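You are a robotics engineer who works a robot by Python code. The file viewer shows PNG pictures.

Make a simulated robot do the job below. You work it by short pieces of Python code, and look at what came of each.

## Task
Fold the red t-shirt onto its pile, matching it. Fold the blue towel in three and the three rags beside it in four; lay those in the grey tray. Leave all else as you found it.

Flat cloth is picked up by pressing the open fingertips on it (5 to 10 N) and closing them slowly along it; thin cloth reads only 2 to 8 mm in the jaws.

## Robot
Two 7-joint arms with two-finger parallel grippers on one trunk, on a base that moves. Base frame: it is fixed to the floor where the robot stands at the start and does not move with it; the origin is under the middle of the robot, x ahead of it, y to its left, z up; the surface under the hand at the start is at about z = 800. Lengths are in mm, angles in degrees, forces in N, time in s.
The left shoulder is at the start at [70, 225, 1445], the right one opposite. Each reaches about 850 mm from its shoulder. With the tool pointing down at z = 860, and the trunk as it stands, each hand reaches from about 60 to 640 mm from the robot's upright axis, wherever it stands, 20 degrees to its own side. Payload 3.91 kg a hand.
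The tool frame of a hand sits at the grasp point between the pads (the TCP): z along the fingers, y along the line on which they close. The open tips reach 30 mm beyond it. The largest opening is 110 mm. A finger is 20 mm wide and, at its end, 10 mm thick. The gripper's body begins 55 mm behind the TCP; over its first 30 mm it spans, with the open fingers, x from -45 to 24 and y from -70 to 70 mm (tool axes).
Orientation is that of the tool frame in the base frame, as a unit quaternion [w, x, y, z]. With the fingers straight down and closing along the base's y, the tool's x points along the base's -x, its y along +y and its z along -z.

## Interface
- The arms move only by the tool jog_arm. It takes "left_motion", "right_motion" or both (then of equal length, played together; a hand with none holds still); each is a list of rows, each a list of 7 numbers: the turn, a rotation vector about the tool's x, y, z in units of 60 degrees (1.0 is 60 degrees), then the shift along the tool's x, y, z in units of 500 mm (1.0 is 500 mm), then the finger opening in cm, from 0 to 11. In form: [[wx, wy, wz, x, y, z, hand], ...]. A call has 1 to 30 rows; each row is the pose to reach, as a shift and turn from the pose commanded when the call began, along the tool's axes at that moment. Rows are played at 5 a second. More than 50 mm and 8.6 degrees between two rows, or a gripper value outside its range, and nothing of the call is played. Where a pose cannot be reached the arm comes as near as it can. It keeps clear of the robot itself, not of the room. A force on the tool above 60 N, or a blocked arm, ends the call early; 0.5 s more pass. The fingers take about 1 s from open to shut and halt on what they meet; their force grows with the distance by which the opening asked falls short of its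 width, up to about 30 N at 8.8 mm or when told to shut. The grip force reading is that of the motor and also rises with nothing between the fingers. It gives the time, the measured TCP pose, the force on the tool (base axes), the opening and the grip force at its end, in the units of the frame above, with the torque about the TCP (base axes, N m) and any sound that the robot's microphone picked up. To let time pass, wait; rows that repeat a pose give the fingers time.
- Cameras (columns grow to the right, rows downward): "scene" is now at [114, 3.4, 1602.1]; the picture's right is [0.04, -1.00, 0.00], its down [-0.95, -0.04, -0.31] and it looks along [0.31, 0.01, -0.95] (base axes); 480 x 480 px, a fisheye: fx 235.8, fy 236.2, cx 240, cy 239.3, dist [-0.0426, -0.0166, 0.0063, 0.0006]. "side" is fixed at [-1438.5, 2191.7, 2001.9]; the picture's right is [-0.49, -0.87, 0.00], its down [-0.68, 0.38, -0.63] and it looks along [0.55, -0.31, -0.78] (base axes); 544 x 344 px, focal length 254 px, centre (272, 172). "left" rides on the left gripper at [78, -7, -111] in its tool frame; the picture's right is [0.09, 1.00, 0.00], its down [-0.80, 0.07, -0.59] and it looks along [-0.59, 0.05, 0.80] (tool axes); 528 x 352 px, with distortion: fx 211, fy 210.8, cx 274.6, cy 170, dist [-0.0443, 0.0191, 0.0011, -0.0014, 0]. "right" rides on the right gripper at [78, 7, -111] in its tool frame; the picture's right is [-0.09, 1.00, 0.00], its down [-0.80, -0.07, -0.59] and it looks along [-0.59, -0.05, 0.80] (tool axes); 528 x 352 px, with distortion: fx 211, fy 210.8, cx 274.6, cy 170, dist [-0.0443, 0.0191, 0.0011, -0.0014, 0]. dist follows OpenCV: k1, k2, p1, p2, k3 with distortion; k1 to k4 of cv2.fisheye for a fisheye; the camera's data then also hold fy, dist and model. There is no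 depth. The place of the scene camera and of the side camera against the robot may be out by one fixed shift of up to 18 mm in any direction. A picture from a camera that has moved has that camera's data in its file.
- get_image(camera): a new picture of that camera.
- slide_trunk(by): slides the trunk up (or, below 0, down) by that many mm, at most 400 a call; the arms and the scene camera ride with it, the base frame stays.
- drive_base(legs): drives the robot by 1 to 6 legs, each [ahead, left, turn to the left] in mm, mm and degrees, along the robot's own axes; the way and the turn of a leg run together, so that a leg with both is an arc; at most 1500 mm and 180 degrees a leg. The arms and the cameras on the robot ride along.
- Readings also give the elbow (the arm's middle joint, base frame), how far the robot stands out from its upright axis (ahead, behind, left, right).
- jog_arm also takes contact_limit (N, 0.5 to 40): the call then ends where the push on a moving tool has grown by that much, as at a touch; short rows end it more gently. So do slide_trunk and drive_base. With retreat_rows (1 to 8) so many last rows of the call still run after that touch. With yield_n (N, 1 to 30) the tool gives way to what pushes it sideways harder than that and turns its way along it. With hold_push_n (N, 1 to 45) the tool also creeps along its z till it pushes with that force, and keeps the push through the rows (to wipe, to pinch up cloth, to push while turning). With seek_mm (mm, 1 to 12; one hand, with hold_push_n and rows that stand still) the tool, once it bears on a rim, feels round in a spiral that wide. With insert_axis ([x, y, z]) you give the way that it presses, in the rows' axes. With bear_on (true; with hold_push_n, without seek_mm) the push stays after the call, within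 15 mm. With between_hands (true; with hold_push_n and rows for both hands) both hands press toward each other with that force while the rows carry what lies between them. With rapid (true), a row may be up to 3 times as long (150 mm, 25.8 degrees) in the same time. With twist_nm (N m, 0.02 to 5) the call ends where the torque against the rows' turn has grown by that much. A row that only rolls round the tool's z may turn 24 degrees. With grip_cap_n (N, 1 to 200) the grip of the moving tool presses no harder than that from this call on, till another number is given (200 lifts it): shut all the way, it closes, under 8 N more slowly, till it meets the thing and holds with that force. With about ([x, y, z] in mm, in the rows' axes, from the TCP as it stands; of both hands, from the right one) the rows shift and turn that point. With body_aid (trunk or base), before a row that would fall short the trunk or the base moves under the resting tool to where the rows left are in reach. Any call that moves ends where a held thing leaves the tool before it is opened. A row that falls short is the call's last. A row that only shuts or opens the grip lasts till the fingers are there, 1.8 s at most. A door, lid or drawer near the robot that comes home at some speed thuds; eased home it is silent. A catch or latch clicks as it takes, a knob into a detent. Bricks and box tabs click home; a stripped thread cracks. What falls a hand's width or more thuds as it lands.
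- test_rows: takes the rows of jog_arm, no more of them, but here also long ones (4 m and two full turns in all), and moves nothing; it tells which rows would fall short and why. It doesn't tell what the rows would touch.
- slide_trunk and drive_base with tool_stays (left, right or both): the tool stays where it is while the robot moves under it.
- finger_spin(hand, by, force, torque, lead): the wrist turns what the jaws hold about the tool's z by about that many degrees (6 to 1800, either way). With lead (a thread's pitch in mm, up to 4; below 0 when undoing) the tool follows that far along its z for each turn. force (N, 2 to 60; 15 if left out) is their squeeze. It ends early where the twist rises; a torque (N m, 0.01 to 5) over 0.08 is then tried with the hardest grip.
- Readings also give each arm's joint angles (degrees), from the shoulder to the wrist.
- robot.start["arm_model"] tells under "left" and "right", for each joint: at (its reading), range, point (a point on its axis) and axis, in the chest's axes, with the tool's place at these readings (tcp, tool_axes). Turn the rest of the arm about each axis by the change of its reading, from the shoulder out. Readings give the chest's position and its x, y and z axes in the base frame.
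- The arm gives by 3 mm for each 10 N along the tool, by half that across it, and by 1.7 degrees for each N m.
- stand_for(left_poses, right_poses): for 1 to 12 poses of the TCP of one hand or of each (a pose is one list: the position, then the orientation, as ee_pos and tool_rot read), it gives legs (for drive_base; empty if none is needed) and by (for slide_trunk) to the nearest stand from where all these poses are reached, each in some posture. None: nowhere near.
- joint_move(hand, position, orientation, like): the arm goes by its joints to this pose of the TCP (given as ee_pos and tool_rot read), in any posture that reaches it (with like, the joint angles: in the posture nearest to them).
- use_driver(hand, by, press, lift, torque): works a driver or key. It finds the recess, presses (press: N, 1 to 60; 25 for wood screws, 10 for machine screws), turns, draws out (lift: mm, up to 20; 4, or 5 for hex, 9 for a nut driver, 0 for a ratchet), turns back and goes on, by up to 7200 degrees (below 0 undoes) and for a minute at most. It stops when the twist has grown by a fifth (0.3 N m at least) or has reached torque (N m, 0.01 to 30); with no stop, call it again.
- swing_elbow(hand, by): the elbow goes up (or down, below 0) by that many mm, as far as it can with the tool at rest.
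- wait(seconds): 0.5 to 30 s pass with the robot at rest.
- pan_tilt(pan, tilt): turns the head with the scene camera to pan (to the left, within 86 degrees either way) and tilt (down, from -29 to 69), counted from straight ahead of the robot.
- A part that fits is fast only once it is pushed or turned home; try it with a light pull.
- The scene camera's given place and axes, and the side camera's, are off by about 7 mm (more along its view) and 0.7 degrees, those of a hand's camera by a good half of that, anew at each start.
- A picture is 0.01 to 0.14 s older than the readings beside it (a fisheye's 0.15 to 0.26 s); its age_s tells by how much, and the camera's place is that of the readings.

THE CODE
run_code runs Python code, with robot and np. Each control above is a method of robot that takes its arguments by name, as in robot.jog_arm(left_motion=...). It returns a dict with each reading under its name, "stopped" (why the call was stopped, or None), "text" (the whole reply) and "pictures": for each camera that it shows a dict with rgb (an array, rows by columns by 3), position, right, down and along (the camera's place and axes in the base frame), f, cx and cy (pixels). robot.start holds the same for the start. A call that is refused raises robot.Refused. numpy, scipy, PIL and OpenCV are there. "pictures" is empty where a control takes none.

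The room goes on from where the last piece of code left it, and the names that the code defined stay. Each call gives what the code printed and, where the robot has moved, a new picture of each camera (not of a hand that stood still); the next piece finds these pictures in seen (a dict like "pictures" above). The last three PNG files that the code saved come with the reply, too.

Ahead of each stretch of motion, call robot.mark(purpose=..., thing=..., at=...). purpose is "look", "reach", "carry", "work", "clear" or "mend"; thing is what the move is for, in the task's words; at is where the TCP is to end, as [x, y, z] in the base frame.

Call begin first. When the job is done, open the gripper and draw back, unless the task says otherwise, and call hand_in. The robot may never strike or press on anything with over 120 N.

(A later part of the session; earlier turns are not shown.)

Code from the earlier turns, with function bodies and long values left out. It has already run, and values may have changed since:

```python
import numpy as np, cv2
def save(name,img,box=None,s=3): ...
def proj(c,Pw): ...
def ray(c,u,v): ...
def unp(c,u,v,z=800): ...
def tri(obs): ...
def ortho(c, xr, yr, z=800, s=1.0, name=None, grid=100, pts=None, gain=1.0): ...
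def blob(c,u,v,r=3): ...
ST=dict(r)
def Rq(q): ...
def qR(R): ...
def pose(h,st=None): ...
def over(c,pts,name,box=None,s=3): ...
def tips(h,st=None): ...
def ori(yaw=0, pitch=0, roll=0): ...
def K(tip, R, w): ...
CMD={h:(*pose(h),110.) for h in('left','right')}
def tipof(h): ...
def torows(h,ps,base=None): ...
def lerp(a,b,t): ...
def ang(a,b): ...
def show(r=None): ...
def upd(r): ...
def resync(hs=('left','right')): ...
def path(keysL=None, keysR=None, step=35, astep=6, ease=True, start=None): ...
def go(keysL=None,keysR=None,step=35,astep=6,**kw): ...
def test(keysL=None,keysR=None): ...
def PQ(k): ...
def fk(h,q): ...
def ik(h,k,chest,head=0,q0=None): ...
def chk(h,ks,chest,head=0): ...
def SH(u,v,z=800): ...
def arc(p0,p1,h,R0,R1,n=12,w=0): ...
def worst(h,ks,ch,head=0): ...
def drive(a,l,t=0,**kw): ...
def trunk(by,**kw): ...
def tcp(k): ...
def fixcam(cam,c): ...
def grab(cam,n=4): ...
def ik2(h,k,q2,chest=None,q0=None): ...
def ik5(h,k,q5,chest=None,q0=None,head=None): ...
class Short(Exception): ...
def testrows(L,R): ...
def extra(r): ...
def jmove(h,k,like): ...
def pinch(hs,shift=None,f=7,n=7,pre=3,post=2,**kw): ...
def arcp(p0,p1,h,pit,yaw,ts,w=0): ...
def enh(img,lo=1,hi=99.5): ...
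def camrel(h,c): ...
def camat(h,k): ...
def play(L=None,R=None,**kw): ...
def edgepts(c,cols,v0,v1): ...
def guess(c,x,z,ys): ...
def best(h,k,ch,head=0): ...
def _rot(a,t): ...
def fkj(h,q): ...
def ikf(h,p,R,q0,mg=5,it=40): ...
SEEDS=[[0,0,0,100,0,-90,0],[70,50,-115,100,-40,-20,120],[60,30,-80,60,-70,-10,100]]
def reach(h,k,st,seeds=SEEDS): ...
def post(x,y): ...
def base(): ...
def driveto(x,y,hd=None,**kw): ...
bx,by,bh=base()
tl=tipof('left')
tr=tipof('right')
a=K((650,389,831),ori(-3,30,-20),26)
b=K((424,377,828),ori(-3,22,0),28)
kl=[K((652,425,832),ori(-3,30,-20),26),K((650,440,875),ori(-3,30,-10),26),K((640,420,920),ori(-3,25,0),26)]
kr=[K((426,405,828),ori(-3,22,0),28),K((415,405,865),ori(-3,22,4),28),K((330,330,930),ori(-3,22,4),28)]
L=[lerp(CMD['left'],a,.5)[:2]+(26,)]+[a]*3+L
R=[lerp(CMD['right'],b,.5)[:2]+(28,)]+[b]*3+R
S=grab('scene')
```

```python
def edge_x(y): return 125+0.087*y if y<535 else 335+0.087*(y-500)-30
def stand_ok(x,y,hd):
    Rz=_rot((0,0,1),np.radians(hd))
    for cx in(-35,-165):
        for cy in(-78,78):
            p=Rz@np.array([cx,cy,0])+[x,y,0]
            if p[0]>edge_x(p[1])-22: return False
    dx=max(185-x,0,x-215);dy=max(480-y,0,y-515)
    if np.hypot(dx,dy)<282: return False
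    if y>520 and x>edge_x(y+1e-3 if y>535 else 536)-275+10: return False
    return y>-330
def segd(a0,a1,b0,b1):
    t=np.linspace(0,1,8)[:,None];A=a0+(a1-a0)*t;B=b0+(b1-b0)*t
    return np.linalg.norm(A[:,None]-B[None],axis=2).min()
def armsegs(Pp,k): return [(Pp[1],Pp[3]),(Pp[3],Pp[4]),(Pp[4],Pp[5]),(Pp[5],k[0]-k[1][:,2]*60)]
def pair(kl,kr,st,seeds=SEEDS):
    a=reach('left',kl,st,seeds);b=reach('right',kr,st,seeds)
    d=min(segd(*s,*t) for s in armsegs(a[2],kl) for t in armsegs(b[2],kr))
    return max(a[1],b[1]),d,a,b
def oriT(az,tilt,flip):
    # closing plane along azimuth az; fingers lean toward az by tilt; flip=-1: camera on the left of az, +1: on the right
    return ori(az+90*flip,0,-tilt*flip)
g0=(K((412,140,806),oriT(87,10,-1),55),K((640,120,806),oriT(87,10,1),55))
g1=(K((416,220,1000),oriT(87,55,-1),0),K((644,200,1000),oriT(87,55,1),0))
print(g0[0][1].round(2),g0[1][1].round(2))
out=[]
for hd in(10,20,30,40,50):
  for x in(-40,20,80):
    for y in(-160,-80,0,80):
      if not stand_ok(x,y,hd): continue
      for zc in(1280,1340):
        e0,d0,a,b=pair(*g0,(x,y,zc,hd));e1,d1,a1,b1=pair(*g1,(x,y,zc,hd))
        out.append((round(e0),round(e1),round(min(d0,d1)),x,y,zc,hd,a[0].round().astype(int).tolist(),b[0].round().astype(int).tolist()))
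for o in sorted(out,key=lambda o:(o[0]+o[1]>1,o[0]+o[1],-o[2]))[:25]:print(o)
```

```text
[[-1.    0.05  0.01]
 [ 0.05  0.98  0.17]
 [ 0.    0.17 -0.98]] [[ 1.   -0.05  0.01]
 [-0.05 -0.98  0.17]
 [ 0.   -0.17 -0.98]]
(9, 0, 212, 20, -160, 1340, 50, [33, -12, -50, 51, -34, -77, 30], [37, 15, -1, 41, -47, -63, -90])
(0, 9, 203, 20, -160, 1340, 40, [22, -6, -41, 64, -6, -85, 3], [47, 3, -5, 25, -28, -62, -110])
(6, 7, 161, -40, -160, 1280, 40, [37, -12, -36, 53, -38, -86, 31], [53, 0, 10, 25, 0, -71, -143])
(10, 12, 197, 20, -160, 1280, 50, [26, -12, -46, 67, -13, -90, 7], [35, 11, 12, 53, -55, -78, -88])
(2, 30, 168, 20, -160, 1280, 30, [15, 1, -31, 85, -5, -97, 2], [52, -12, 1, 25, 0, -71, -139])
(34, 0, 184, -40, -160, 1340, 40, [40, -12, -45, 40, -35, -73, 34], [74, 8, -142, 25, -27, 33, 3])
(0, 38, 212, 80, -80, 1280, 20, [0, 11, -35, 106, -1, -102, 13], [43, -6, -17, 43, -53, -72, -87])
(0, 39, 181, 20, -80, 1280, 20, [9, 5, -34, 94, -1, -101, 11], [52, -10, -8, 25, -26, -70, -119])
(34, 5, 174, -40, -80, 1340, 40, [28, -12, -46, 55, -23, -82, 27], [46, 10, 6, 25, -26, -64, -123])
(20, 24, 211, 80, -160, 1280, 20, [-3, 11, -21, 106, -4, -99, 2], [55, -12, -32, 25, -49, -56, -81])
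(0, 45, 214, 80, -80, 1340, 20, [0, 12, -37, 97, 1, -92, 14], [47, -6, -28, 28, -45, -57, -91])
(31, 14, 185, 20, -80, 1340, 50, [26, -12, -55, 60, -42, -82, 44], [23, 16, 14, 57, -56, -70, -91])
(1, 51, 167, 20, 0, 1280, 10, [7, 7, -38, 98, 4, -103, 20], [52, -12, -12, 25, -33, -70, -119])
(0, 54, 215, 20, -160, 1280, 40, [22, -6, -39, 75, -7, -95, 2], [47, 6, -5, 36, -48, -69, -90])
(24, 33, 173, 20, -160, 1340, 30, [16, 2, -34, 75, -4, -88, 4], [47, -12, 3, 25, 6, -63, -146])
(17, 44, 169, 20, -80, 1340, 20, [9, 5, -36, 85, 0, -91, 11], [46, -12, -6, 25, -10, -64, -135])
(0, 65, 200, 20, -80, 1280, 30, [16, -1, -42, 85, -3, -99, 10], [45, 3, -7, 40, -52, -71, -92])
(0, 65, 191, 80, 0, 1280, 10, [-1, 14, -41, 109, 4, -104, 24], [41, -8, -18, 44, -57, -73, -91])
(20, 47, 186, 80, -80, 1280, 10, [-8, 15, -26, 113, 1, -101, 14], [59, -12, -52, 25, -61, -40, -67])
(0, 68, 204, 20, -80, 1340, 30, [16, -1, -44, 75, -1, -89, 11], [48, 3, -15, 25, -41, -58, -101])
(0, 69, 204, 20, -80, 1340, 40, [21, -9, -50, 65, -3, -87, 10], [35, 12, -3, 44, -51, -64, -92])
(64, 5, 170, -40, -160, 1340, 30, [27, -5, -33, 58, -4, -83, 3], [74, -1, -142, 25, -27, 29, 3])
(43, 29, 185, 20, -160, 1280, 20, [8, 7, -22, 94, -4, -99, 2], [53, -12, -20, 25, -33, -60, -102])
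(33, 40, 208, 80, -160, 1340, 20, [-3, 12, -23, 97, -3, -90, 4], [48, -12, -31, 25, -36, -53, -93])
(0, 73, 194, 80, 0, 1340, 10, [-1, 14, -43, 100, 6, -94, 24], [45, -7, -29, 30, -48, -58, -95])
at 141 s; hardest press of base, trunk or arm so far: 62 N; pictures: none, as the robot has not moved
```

```python
def both(c,az,tilt,half,w=0,skew=0):
    a=np.radians(az);n=np.array([-np.sin(a),np.cos(a),0]);f=np.array([np.cos(a),np.sin(a),0]);c=np.array(c,float)
    return K(c+n*half+f*skew,oriT(az,tilt,-1),w),K(c-n*half-f*skew,oriT(az,tilt,1),w)
seq=[both((526,130,806),85,10,114),both((526,150,870),85,22,114),both((515,160,950),72,42,114),both((490,165,1045),50,60,114),both((470,175,1050),35,65,114)]
for st in[(60,-100,1300,35),(40,-140,1310,38),(50,-120,1300,32),(60,-140,1320,38),(40,-140,1290,35)]:
    print(st,stand_ok(st[0],st[1],st[3]),[(round(e),round(d)) for e,d,_,_ in[pair(*k,st) for k in seq]])
seq=[both((400,640,1200),-3,65,114),both((775,640,1190),-3,68,114),both((775,640,1140),-3,68,114),both((600,648,985),-3,58,114),both((438,656,846),-3,42,114)]
for st in[(-70,680,1444,-3),(-70,680,1400,-3)]:
    print(st,stand_ok(st[0],st[1],st[3]),[(round(e),round(d),a[0].round().astype(int).tolist()) for e,d,a,_ in[pair(*k,st) for k in seq]])
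```

```text
(60, -100, 1300, 35) True [(0, 211), (0, 188), (11, 228), (0, 228), (0, 228)]
(40, -140, 1310, 38) True [(0, 218), (0, 206), (0, 228), (0, 228), (0, 228)]
(50, -120, 1300, 32) True [(0, 216), (0, 203), (1, 223), (0, 228), (0, 228)]
(60, -140, 1320, 38) True [(0, 224), (0, 212), (0, 228), (0, 228), (0, 228)]
(40, -140, 1290, 35) True [(0, 217), (0, 204), (0, 228), (0, 228), (0, 228)]
(-70, 680, 1444, -3) True [(0, 228, [72, 48, -97, 136, -41, -87, 45]), (0, 228, [64, 17, -71, 53, -3, -35, -17]), (0, 228, [62, 14, -75, 45, 2, -30, -16]), (0, 228, [43, 29, -81, 74, 15, -43, -18]), (0, 228, [21, 29, -74, 78, 18, -43, -26])]
(-70, 680, 1400, -3) True [(7, 224, [38, 43, -53, 139, -61, -90, 35]), (0, 228, [66, 19, -66, 57, -7, -39, -18]), (0, 228, [64, 17, -71, 52, -2, -34, -17]), (0, 228, [45, 33, -79, 82, 10, -47, -17]), (0, 228, [22, 34, -74, 88, 16, -49, -25])]
at 141 s; hardest press of base, trunk or arm so far: 62 N; pictures: none, as the robot has not moved
```

```python
robot.mark(purpose="reach",thing="red t-shirt: corners of its fold",at=[526,125,910])
trunk(35)
driveto(45,-135,36);show()
kl=[K((520,380,950),ori(25,15),50),K((440,230,930),ori(5,5,5),55),K((414,135,880),oriT(87,10,-1),58)]
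kr=[K((480,60,965),ori(85,5),50),K((610,80,940),ori(140,0,-5),55),K((640,115,880),oriT(87,10,1),58)]
L,R=path(kl,kr,step=38,astep=7.5);print(len(L),testrows(L,R))
```

```text
left tip [520.7 387.6 955.3] z [ 0.34  0.25 -0.91] w 26.2 gf 0.0 F [0.4, 0.6, -1.6] el [129.0, 326.0, 1240.0] q [75, 23, -78, 60, -65, -29, 117]
right tip [337.3 122.  964.9] z [ 0.26  0.27 -0.93] w 28.6 gf 0.0 F [-0.9, 0.3, 0.4] el [278.0, -264.0, 1014.0] q [7, 6, -46, 120, -20, -102, 64]
t 145.2 base [37.2, -136.7, 36.3] chest [42.9, -133.8, 1310.4]
22 left hand would fall short: row 20, 21 (row 20: the arm would meet the other arm; short by 23.0 mm and 2.0 degrees; another posture of the arm reaches the last pose; with body_aid the robot looks for a place from which the rows are in reach)
right hand would fall short: row 4, 5, 6, 7, 8, 9, 10, 11, 12, 13, 14, 15, 16, 17, 18, 19, 20 (row 4: the arm would meet the robot's body; short by 17.0 mm and 5.0 degrees; another posture of the arm reaches the last pose; with body_aid the robot looks for a place from which the rows are in reach)
at 145 s; hardest press of base, trunk or arm so far: 62 N; pictures: scene, right, left, side
```

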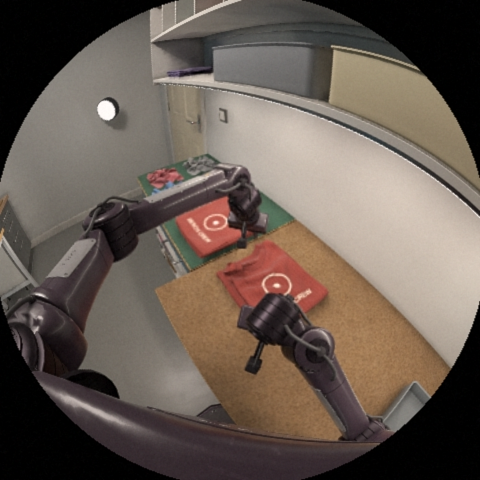

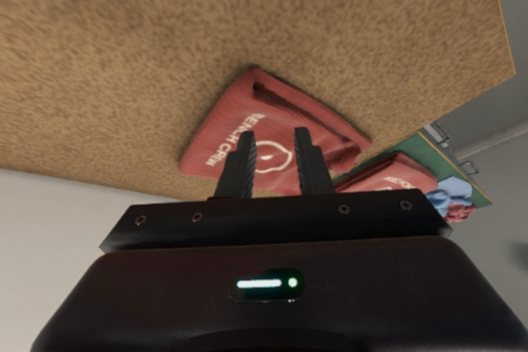

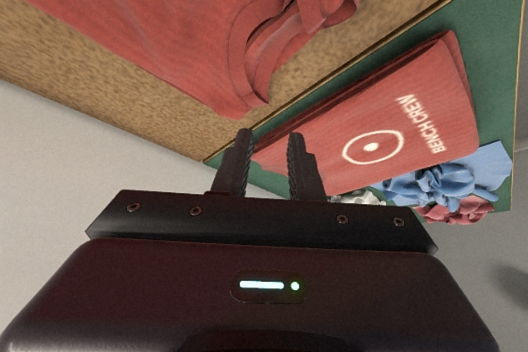

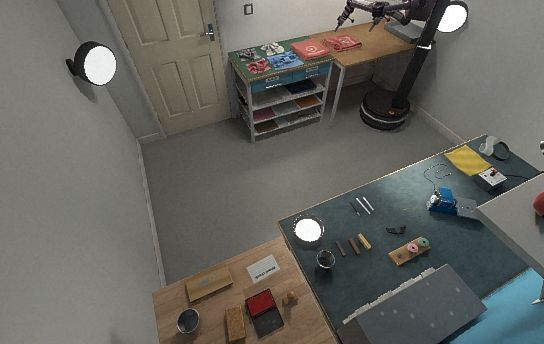

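```python
Lc=grab('left',4);Rc_=grab('right',4);S=grab('scene',4)
save('a.png',enh(Lc['rgb'][0:140,140:380]),None,5);save('b.png',enh(Rc_['rgb'][55:205,170:390]),None,5)
ortho(S,(300,750),(50,550),z=818,s=2,name='c.png',grid=50)
kl=[K((520,380,950),ori(30,15),50),K((480,300,940),ori(15,10,5),55),K((414,135,880),oriT(87,10,-1),58)]
kr=[K((500,70,965),ori(50,22),50),K((610,80,940),ori(110,10,-15),55),K((640,115,880),oriT(87,10,1),58)]
L,R=path(kl,kr,step=38,astep=7.5);print(len(L),testrows(L,R))
```

```text
24 left hand would fall short: row 22, 23 (row 22: the arm would meet the other arm; short by 16.0 mm and 2.0 degrees; another posture of the arm reaches the last pose; with body_aid the robot looks for a place from which the rows are in reach)
right hand would fall short: row 6, 7, 8, 9, 10, 11, 12, 13, 14, 15, 16, 17, 18, 19, 20, 21, 22, 23 (row 6: the arm would meet the robot's body; short by 20.0 mm and 4.0 degrees; another posture of the arm reaches the last pose; with body_aid the robot looks for a place from which the rows are in reach)
at 145 s; hardest press of base, trunk or arm so far: 62 N; pictures: scene, side, a.png, b.png, c.png
```

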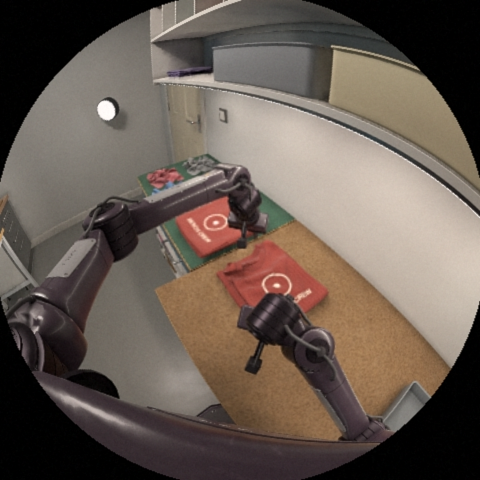

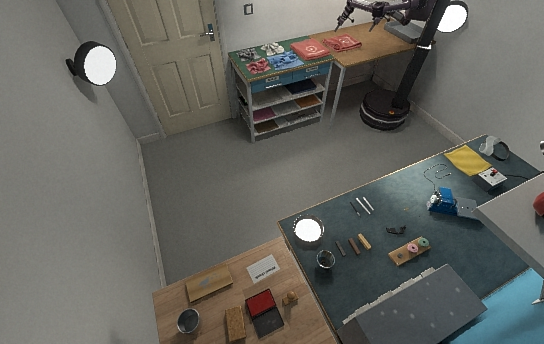

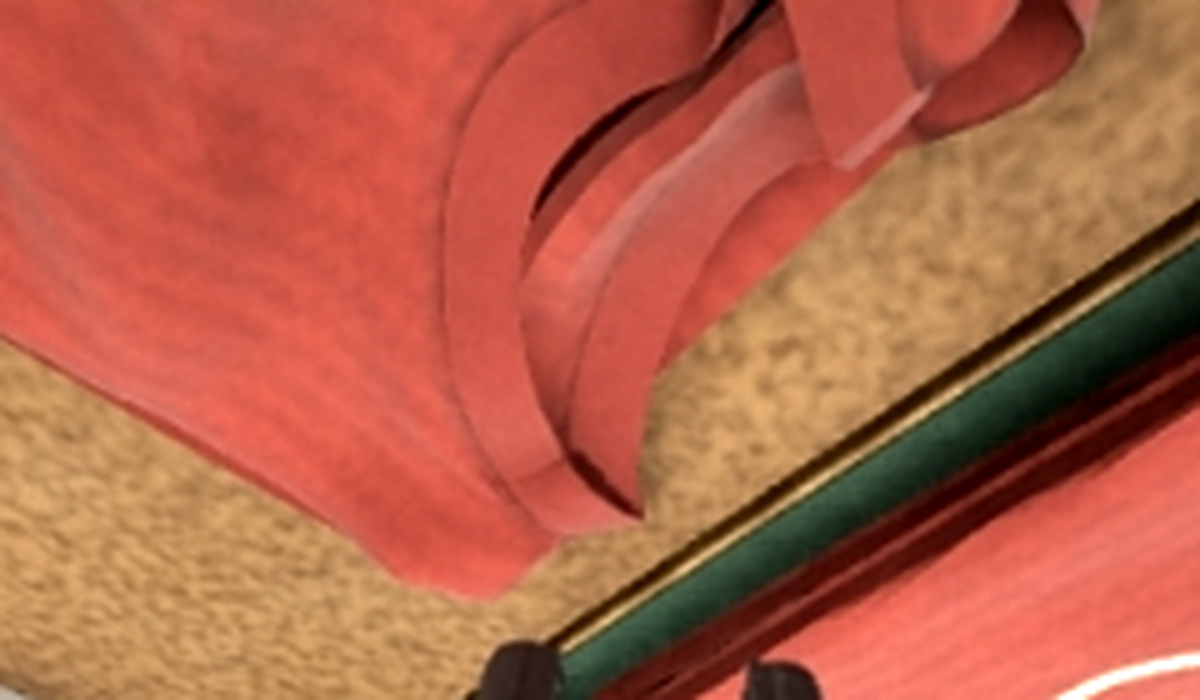

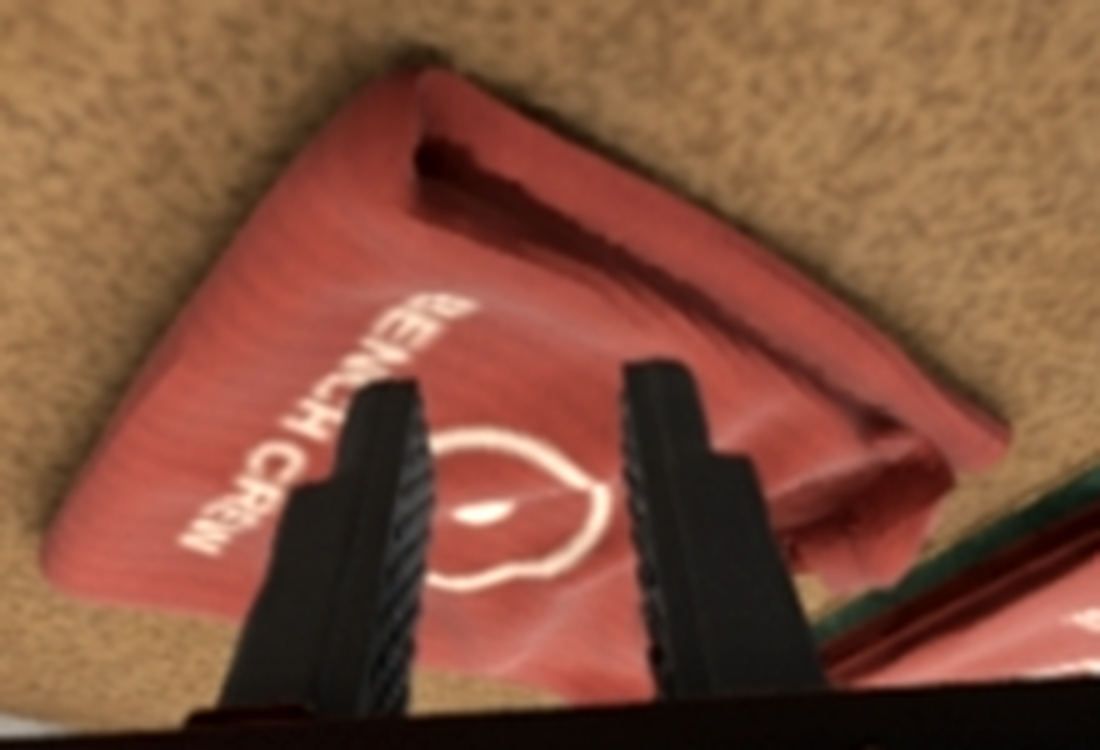

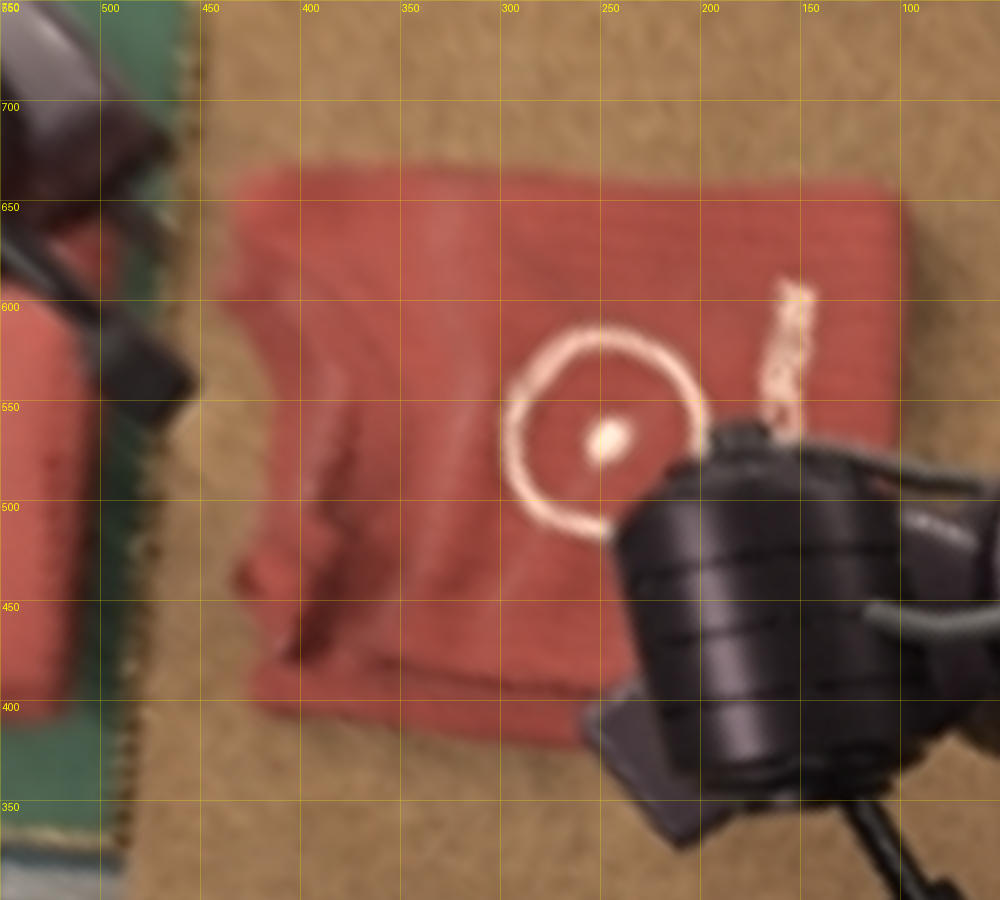

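```python
def stand(): 
    bx,by,bh=base();return (bx,by,ST['chest position'][2],bh)
def wfk(h,q,st=None):
    st=st or stand();Rc=_rot((0,0,1),np.radians(st[3]));c=np.array(st[:3]);p,R,Pp,_=fkj(h,q);return Rc@p+c,Rc@R,Pp@Rc.T+c
def jpath(h,q1,n=6):
    q0=np.array(ST[h+'_joint angles'])
    for t in np.linspace(0,1,n):
        p,R,Pp=wfk(h,q0+(q1-q0)*t);print('  tip',(p+R[:,2]*30).round(),'el',Pp[3].round(),'wr',Pp[5].round())
kR=K((636,112,885),oriT(87,10,1),58)
for sd in([45,5,-10,40,-30,-70,-110],[50,20,-40,50,-60,-50,-70],[70,30,-100,50,-60,0,0]):
    q,e,Pp=reach('right',kR,stand(),[sd]);print(q.round(),round(e,1));jpath('right',q)
```

```text
[  36.   -4.    8.   60.  -45.  -90. -100.] 0.1
  tip [336. 121. 968.] el [ 280. -262. 1015.] wr [ 278.   60. 1170.]
  tip [434. 131. 948.] el [ 301. -236. 1022.] wr [ 362.   89. 1151.]
  tip [519. 126. 932.] el [ 322. -212. 1032.] wr [ 448.   99. 1138.]
  tip [584. 114. 917.] el [ 341. -189. 1046.] wr [ 526.   95. 1128.]
  tip [623. 106. 900.] el [ 358. -168. 1062.] wr [ 590.   84. 1116.]
  tip [636. 112. 885.] el [ 374. -148. 1081.] wr [ 634.   74. 1102.]
[ 50.  10. -19.  44. -79. -62. -55.] 0.4
  tip [336. 121. 968.] el [ 280. -262. 1015.] wr [ 278.   60. 1170.]
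  tip [423. 148. 928.] el [ 319. -239. 1026.] wr [ 344.   97. 1127.]
  tip [506. 156. 899.] el [ 357. -219. 1045.] wr [ 423.  115. 1098.]
  tip [575. 147. 881.] el [ 392. -200. 1070.] wr [ 504.  114. 1086.]
  tip [620. 130. 875.] el [ 423. -184. 1100.] wr [ 577.   99. 1089.]
  tip [636. 112. 885.] el [ 450. -172. 1136.] wr [ 634.   74. 1101.]
[  80.   21. -102.   54.  -63.    5.  -17.] 0.2
  tip [336. 121. 968.] el [ 280. -262. 1015.] wr [ 278.   60. 1170.]
  tip [327. 210. 941.] el [ 345. -231. 1037.] wr [ 268.  103. 1124.]
  tip [337. 248. 890.] el [ 403. -206. 1076.] wr [ 300.  127. 1070.]
  tip [399. 235. 839.] el [ 452. -189. 1128.] wr [ 381.  132. 1033.]
  tip [511. 183. 829.] el [ 488. -181. 1191.] wr [ 502.  117. 1039.]
  tip [636. 112. 885.] el [ 511. -184. 1260.] wr [ 634.   74. 1102.]
at 145 s; hardest press of base, trunk or arm so far: 62 N; pictures: none, as the robot has not moved
```

```python
q,e,Pp=reach('right',kR,stand(),[[44,5,-8,50,-55,-72,-80]]);print(q.round())
jmove('right',kR,q)
go([K((460,260,935),ori(12,8,5),55),K((414,135,885),oriT(87,10,-1),58)],None,step=38);show()
Lc=grab('left',3);Rc_=grab('right',3)
ortho(Lc,(330,500),(40,240),z=818,s=3.5,name='a.png',grid=20,pts=tips('left'))
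ortho(Rc_,(560,730),(20,220),z=818,s=3.5,name='b.png',grid=20,pts=tips('right'))
```

```text
[ 42.   1.   3.  51. -68. -83. -76.]
left tip [415.1 133.7 884.3] z [ 0.01  0.18 -0.98] w 58.1 gf 0.1 F [-0.8, -0.2, -1.7] el [212.0, 253.0, 1292.0] q [88, 2, -114, 82, -73, -6, 132]
right tip [636.4 111.1 885. ] z [ 0.01  0.17 -0.98] w 28.6 gf 0.1 F [-0.9, 0.5, -0.6] el [405.0, -156.0, 1100.0] q [42, 0, 4, 52, -70, -84, -74]
t 152.2 base [37.4, -137.0, 36.3] chest [45.9, -136.0, 1310.1]
at 152 s; hardest press of base, trunk or arm so far: 62 N; pictures: scene, right, left, side, a.png, b.png
```

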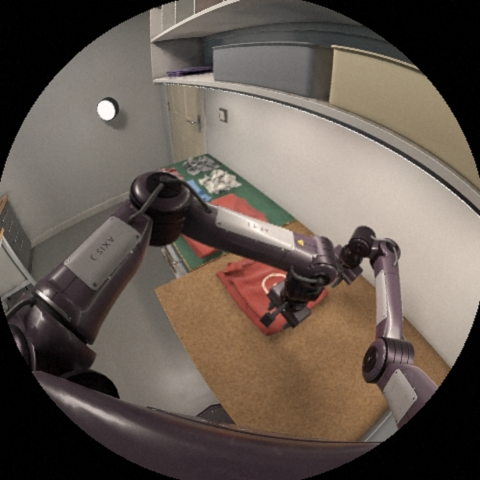

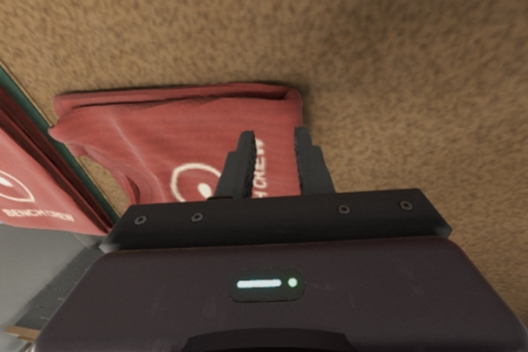

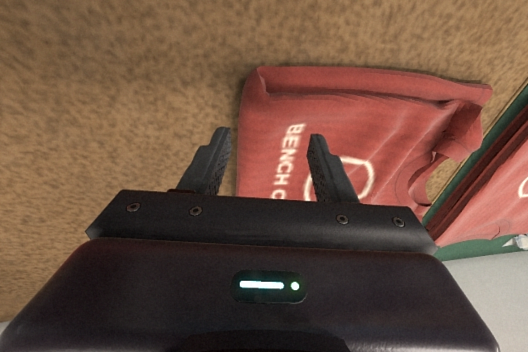

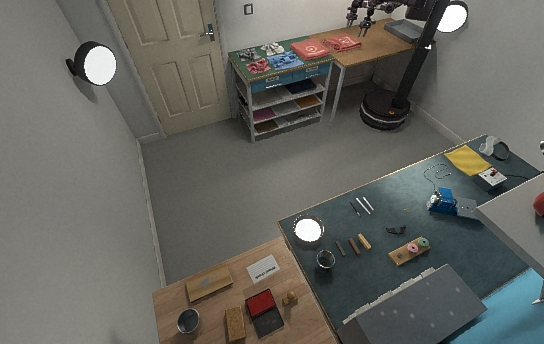

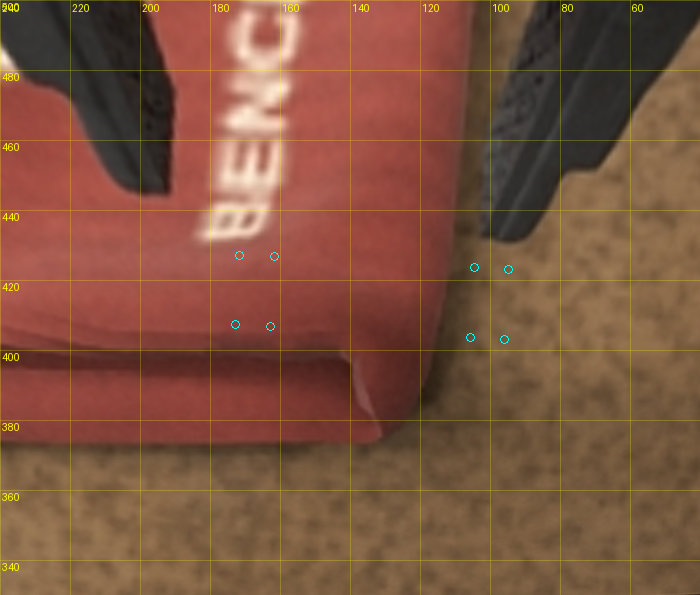

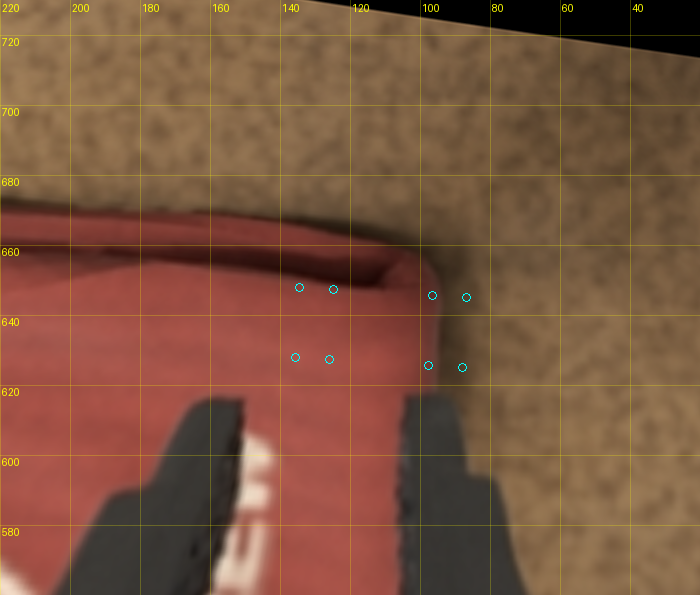

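```python
robot.mark(purpose="reach",thing="red t-shirt: corners of its fold",at=[524,122,840])
go([K((411,131,850),oriT(85,10,-1),53),K((411,133,814),oriT(85,10,-1),53)],[K((638,112,850),oriT(85,10,1),53),K((638,114,814),oriT(85,10,1),53)],step=20)
sh=np.array([1.6,18.5,3.2])
pinch(['left','right'],{'left':sh,'right':sh},f=7,n=9,pre=5,grip_cap_n=25);show()
Lc=grab('left',2);Rc_=grab('right',3)
save('a.png',enh(Lc['rgb'][40:200,150:450]),None,3);save('b.png',enh(Rc_['rgb'][40:200,100:400]),None,3)
```

```text
left tip [412.6 153.2 808.7] z [ 0.02  0.18 -0.98] w 8.4 gf 21.6 F [-2.7, -3.2, 7.2] el [209.0, 246.0, 1247.0] q [80, 1, -119, 72, -65, -10, 123]
right tip [639.8 135.3 806.7] z [ 0.02  0.17 -0.98] w 7.6 gf 24.1 F [-1.2, -3.0, 6.2] el [421.0, -156.0, 1115.0] q [46, 3, -14, 35, -46, -64, -86]
t 159.0 base [37.4, -137.1, 36.3] chest [43.2, -137.7, 1310.2]
at 159 s; hardest press of base, trunk or arm so far: 62 N; pictures: scene, right, left, side, a.png, b.png
```

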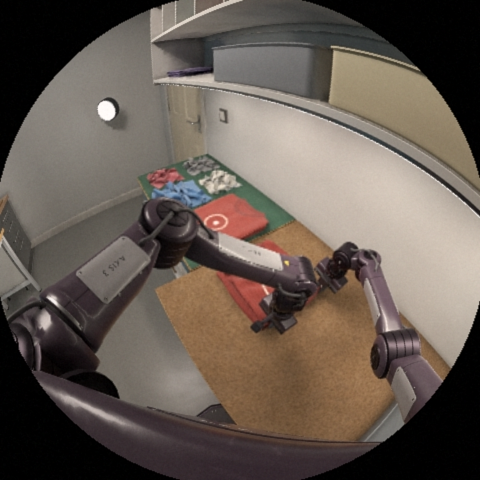

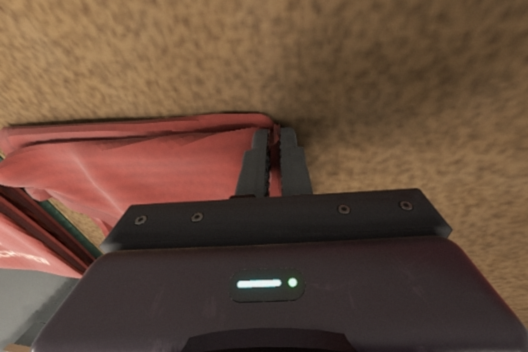

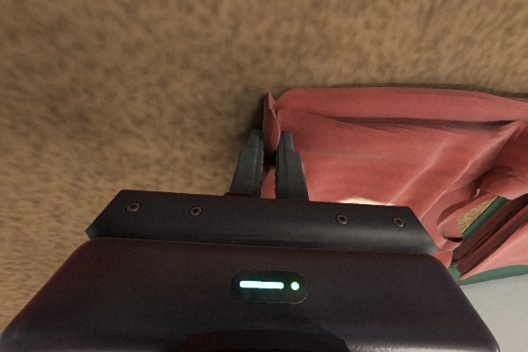

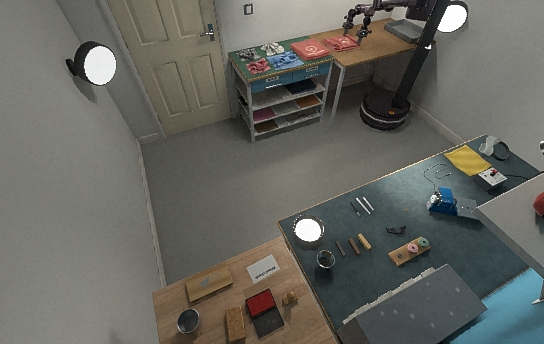

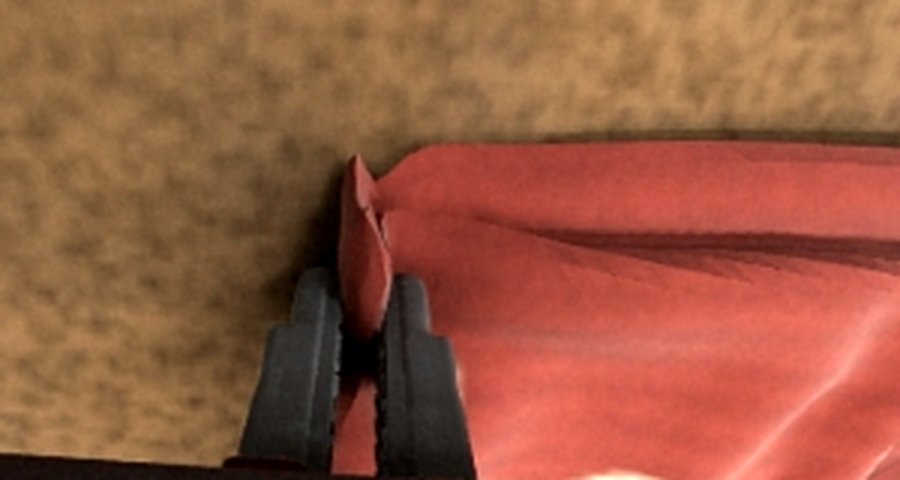

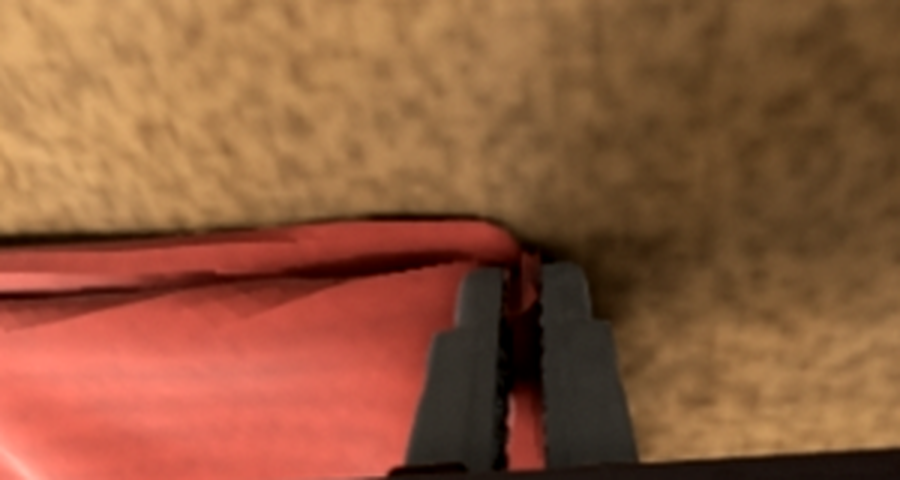

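```python
seq=[both((526,148,835),85.5,13,114),both((526,160,885),85,26,114),both((516,168,960),76,44,114),both((495,170,1045),55,60,114)]
robot.mark(purpose="carry",thing="red t-shirt onto its pile",at=[420,650,870])
L,R=path([s[0] for s in seq],[s[1] for s in seq],step=25,astep=5);print(len(L));play(L,R);show()
```

```text
16
left tip [ 402.1  236.8 1041.1] z [ 0.49  0.71 -0.5 ] w 7.6 gf 24.4 F [0.0, -1.5, -3.8] el [223.0, 173.0, 1435.0] q [118, -13, -135, 115, -83, -30, 150]
right tip [ 588.2  104.6 1041.9] z [ 0.5   0.71 -0.5 ] w 7.3 gf 23.4 F [-1.9, 2.3, 0.2] el [251.0, -285.0, 1010.0] q [-1, 3, -2, 119, -29, -55, -72]
t 162.7 base [37.4, -137.0, 36.3] chest [44.6, -137.2, 1310.0]
at 163 s; hardest press of base, trunk or arm so far: 62 N; pictures: scene, right, left, side
```

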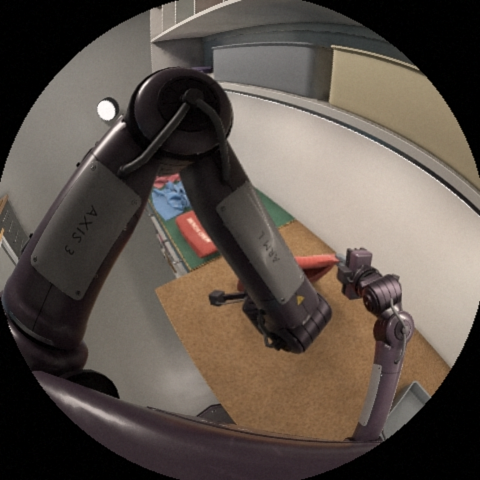

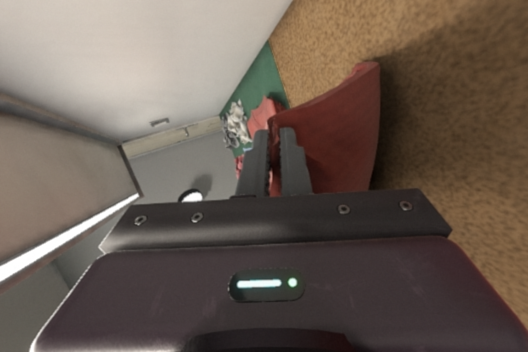

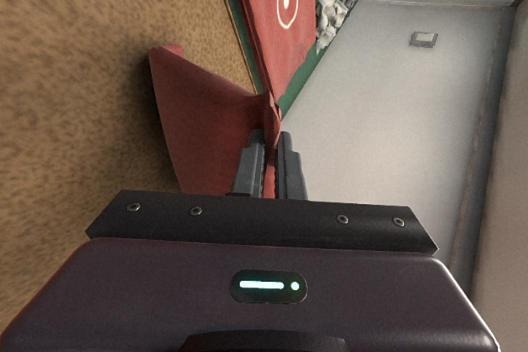

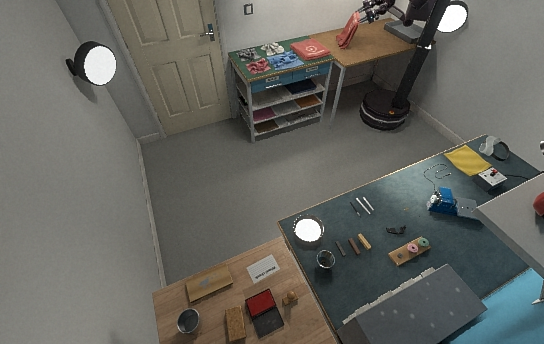

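```python
trunk(134)
k=both((480,182,1200),36.3,65,114)
go([k[0]],[k[1]],step=20,astep=4);show()
D=grab('side',4);save('a.png',D['rgb'],(290,0,430,80),8)
```

```text
left tip [ 412.   274.3 1200. ] z [ 0.73  0.53 -0.43] w 7.6 gf 24.7 F [0.1, -3.4, -2.1] el [166.0, 239.0, 1605.0] q [125, 3, -145, 126, -58, -56, 121]
right tip [ 546.8   90.3 1201. ] z [ 0.73  0.53 -0.42] w 7.3 gf 23.4 F [-2.0, 0.1, 0.7] el [300.0, -322.0, 1156.0] q [4, 17, -43, 126, 55, -53, -103]
t 168.9 base [37.4, -137.0, 36.3] chest [44.4, -136.4, 1444.5]
at 170 s; hardest press of base, trunk or arm so far: 62 N; pictures: scene, right, left, side, a.png
```

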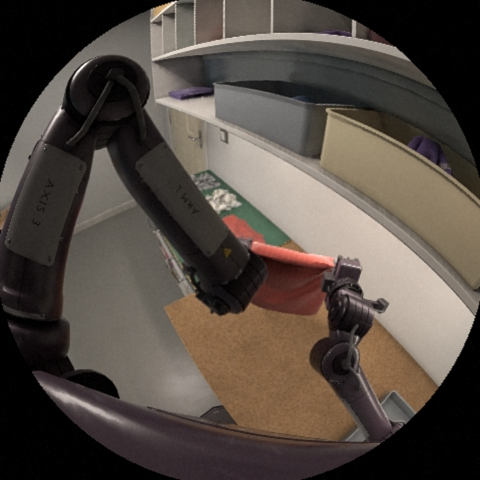

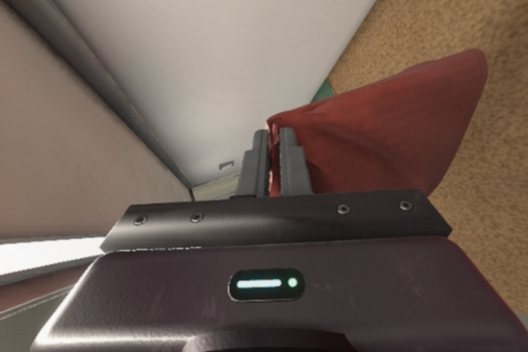

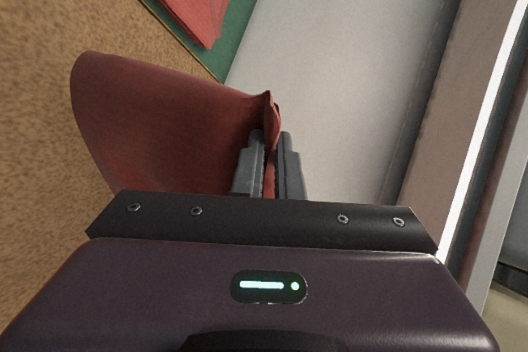

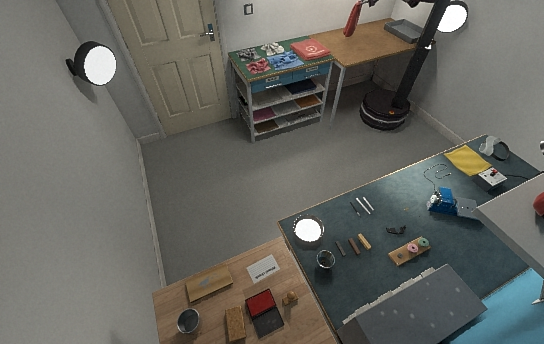

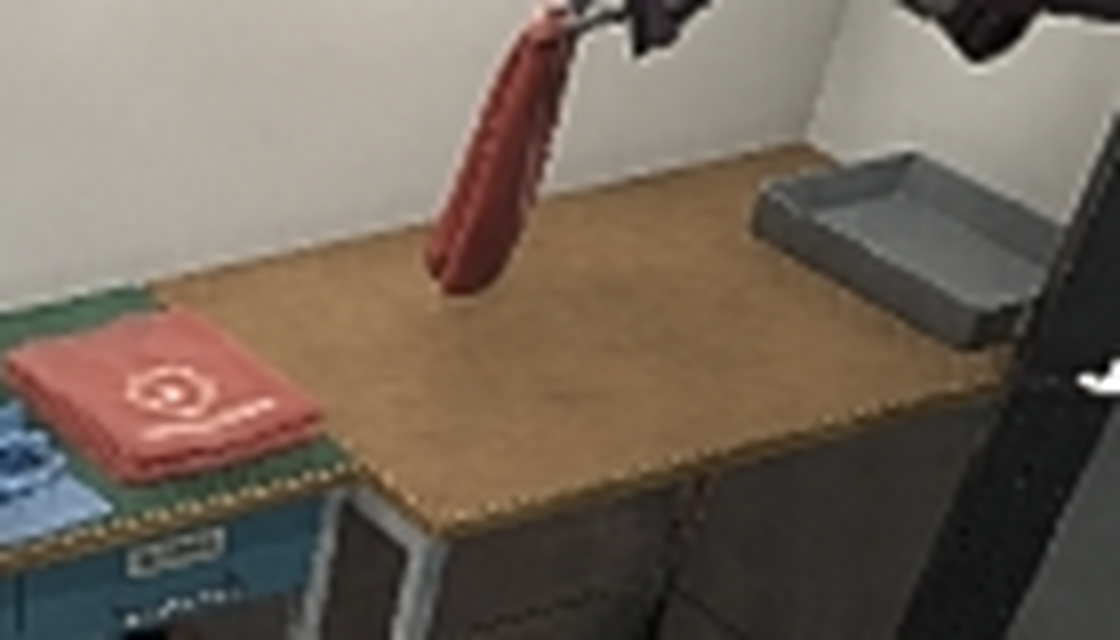

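```python
Lc=grab('left',3);Rc_=grab('right',3);S=grab('scene',3)
print(tri([(D,290+450/8,293/8),(Lc,84,52)]).round())
print(tri([(Rc_,484,52),(S,318,314)]).round())
save('a.png',enh(S['rgb'][230:330,230:360]),None,8)
```

```text
[440. 320. 910.]
[571.  71. 933.]
at 170 s; hardest press of base, trunk or arm so far: 62 N; pictures: a.png
```

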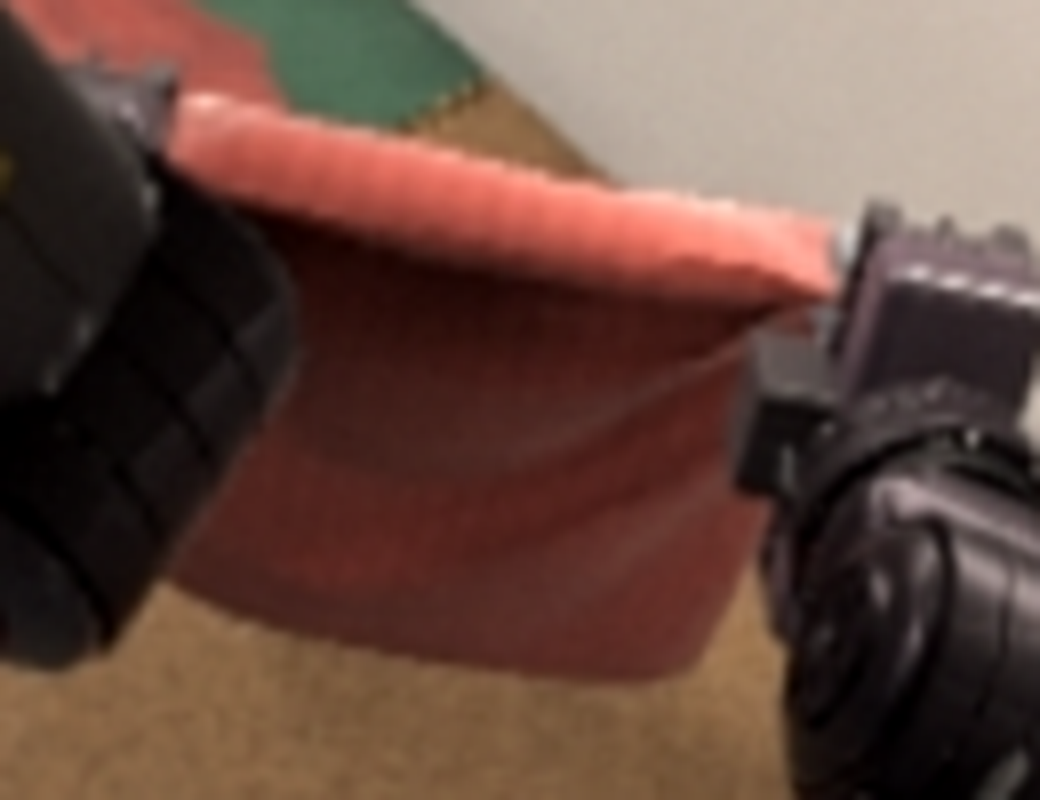

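```python
def legs_to(wps):
    bx,by,bh=ST['robot x, y, heading'];out=[]
    for x,y,hd in wps:
        dt=hd-bh;a=np.radians(bh+dt/2);d=np.array([x-bx,y-by]);k=1 if abs(dt)<1e-6 else np.radians(dt)/2/np.sin(np.radians(dt)/2)
        out.append([float(k*(d[0]*np.cos(a)+d[1]*np.sin(a))),float(k*(-d[0]*np.sin(a)+d[1]*np.cos(a))),float(dt)]);bx,by,bh=x,y,hd
    return out
def route(wps,**kw):
    r=robot.drive_base(legs=legs_to(wps),**kw);upd(r);resync()
    if r['stopped']:print('STOPPED',r['stopped'])
    return r
route([(-105,380,-3),(-102,681,-3)]);show()
D=grab('side',4);save('a.png',D['rgb'],(250,0,390,90),8)
```

```text
left tip [ 454.2  772.1 1200.7] z [ 0.9  -0.06 -0.42] w 7.3 gf 24.3 F [-1.1, -1.3, -1.1] el [242.0, 901.0, 1606.0] q [126, 4, -145, 126, -57, -56, 120]
right tip [ 440.6  544.1 1201.2] z [ 0.91 -0.06 -0.42] w 7.3 gf 23.0 F [-1.8, 2.9, 0.7] el [-13.0, 382.0, 1156.0] q [3, 17, -43, 126, 55, -53, -103]
t 175.3 base [-98.6, 688.5, -3.8] chest [-90.9, 690.4, 1444.5]
at 176 s; hardest press of base, trunk or arm so far: 62 N; pictures: scene, right, left, side, a.png
```

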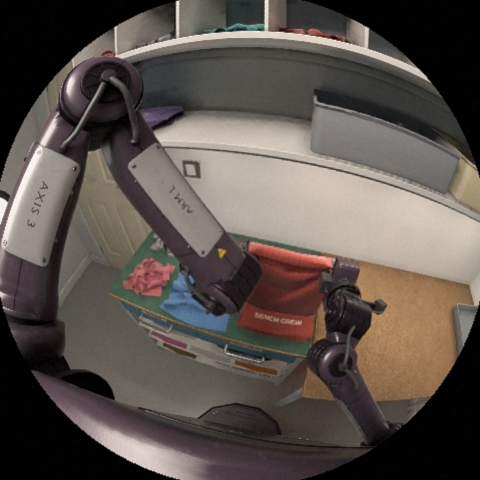

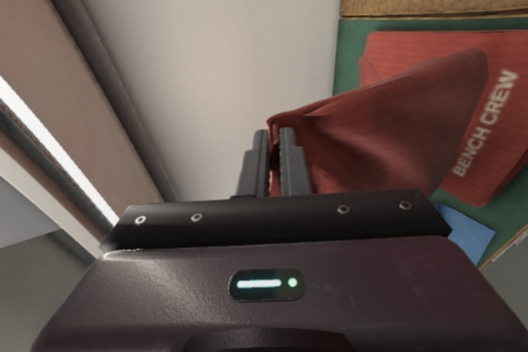

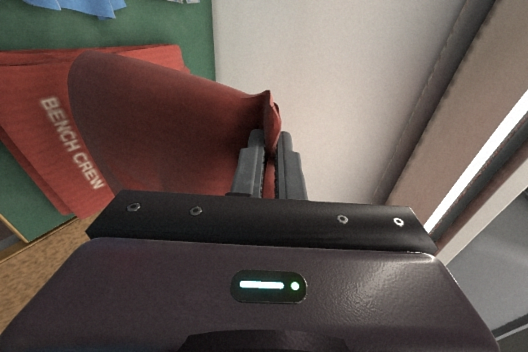

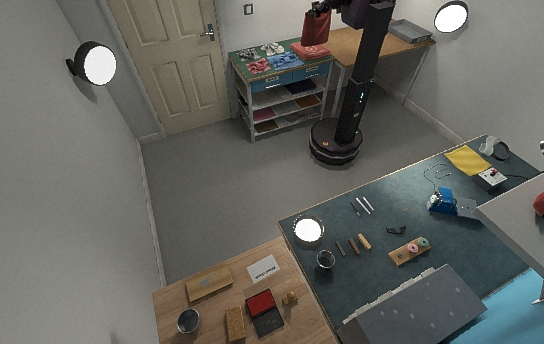

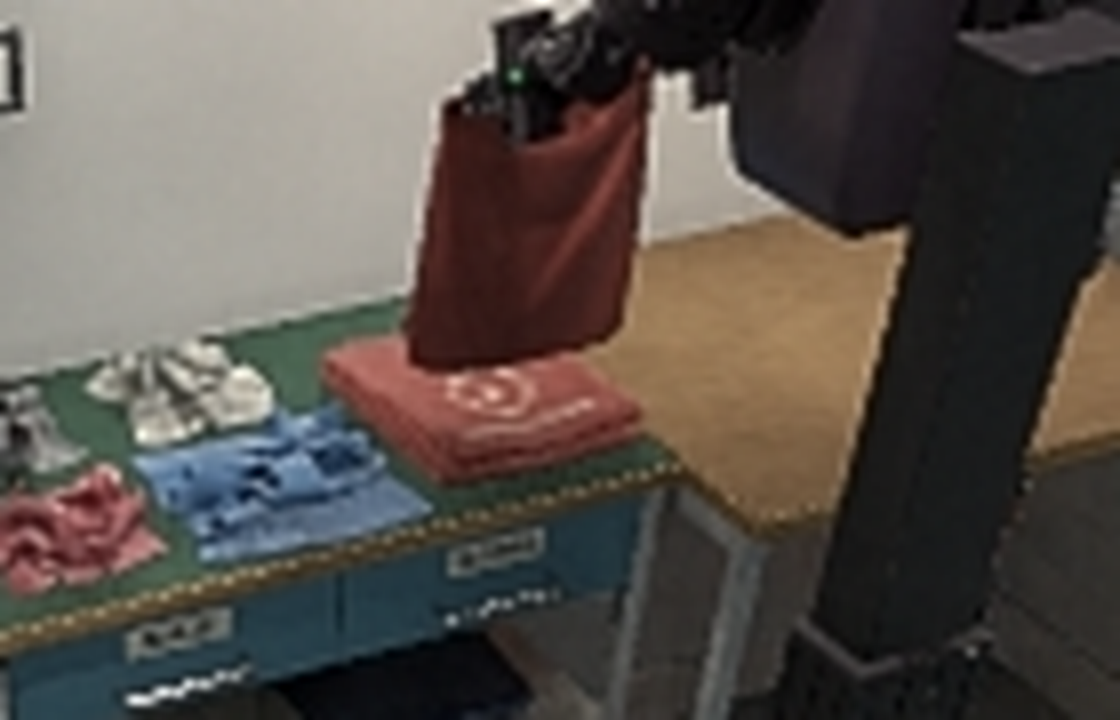

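```python
Lc=grab('left',3);Rc_=grab('right',3);S=grab('scene',3)
print('text W',tri([(Lc,98,187),(Rc_,508,76)]).round(),'B',tri([(Lc,47,103),(Rc_,459,173)]).round())
a=ortho(Lc,(330,850),(430,880),z=828,s=1.5,name='a.png',grid=50,gain=1.5)
b=ortho(Rc_,(330,850),(430,880),z=828,s=1.5,name='b.png',grid=50,gain=1.5)
print('hem L',tri([(D,250+415/8,362/8),(Lc,82,52)]).round(),'hem R',tri([(D,250+620/8,335/8),(Rc_,484,50)]).round())
save('c.png',enh(Rc_['rgb'][20:220,250:528]),None,4)
```

```text
text W [454. 553. 843.] B [459. 719. 842.]
hem L [501. 791. 911.] hem R [472. 518. 892.]
at 176 s; hardest press of base, trunk or arm so far: 62 N; pictures: a.png, b.png, c.png
```

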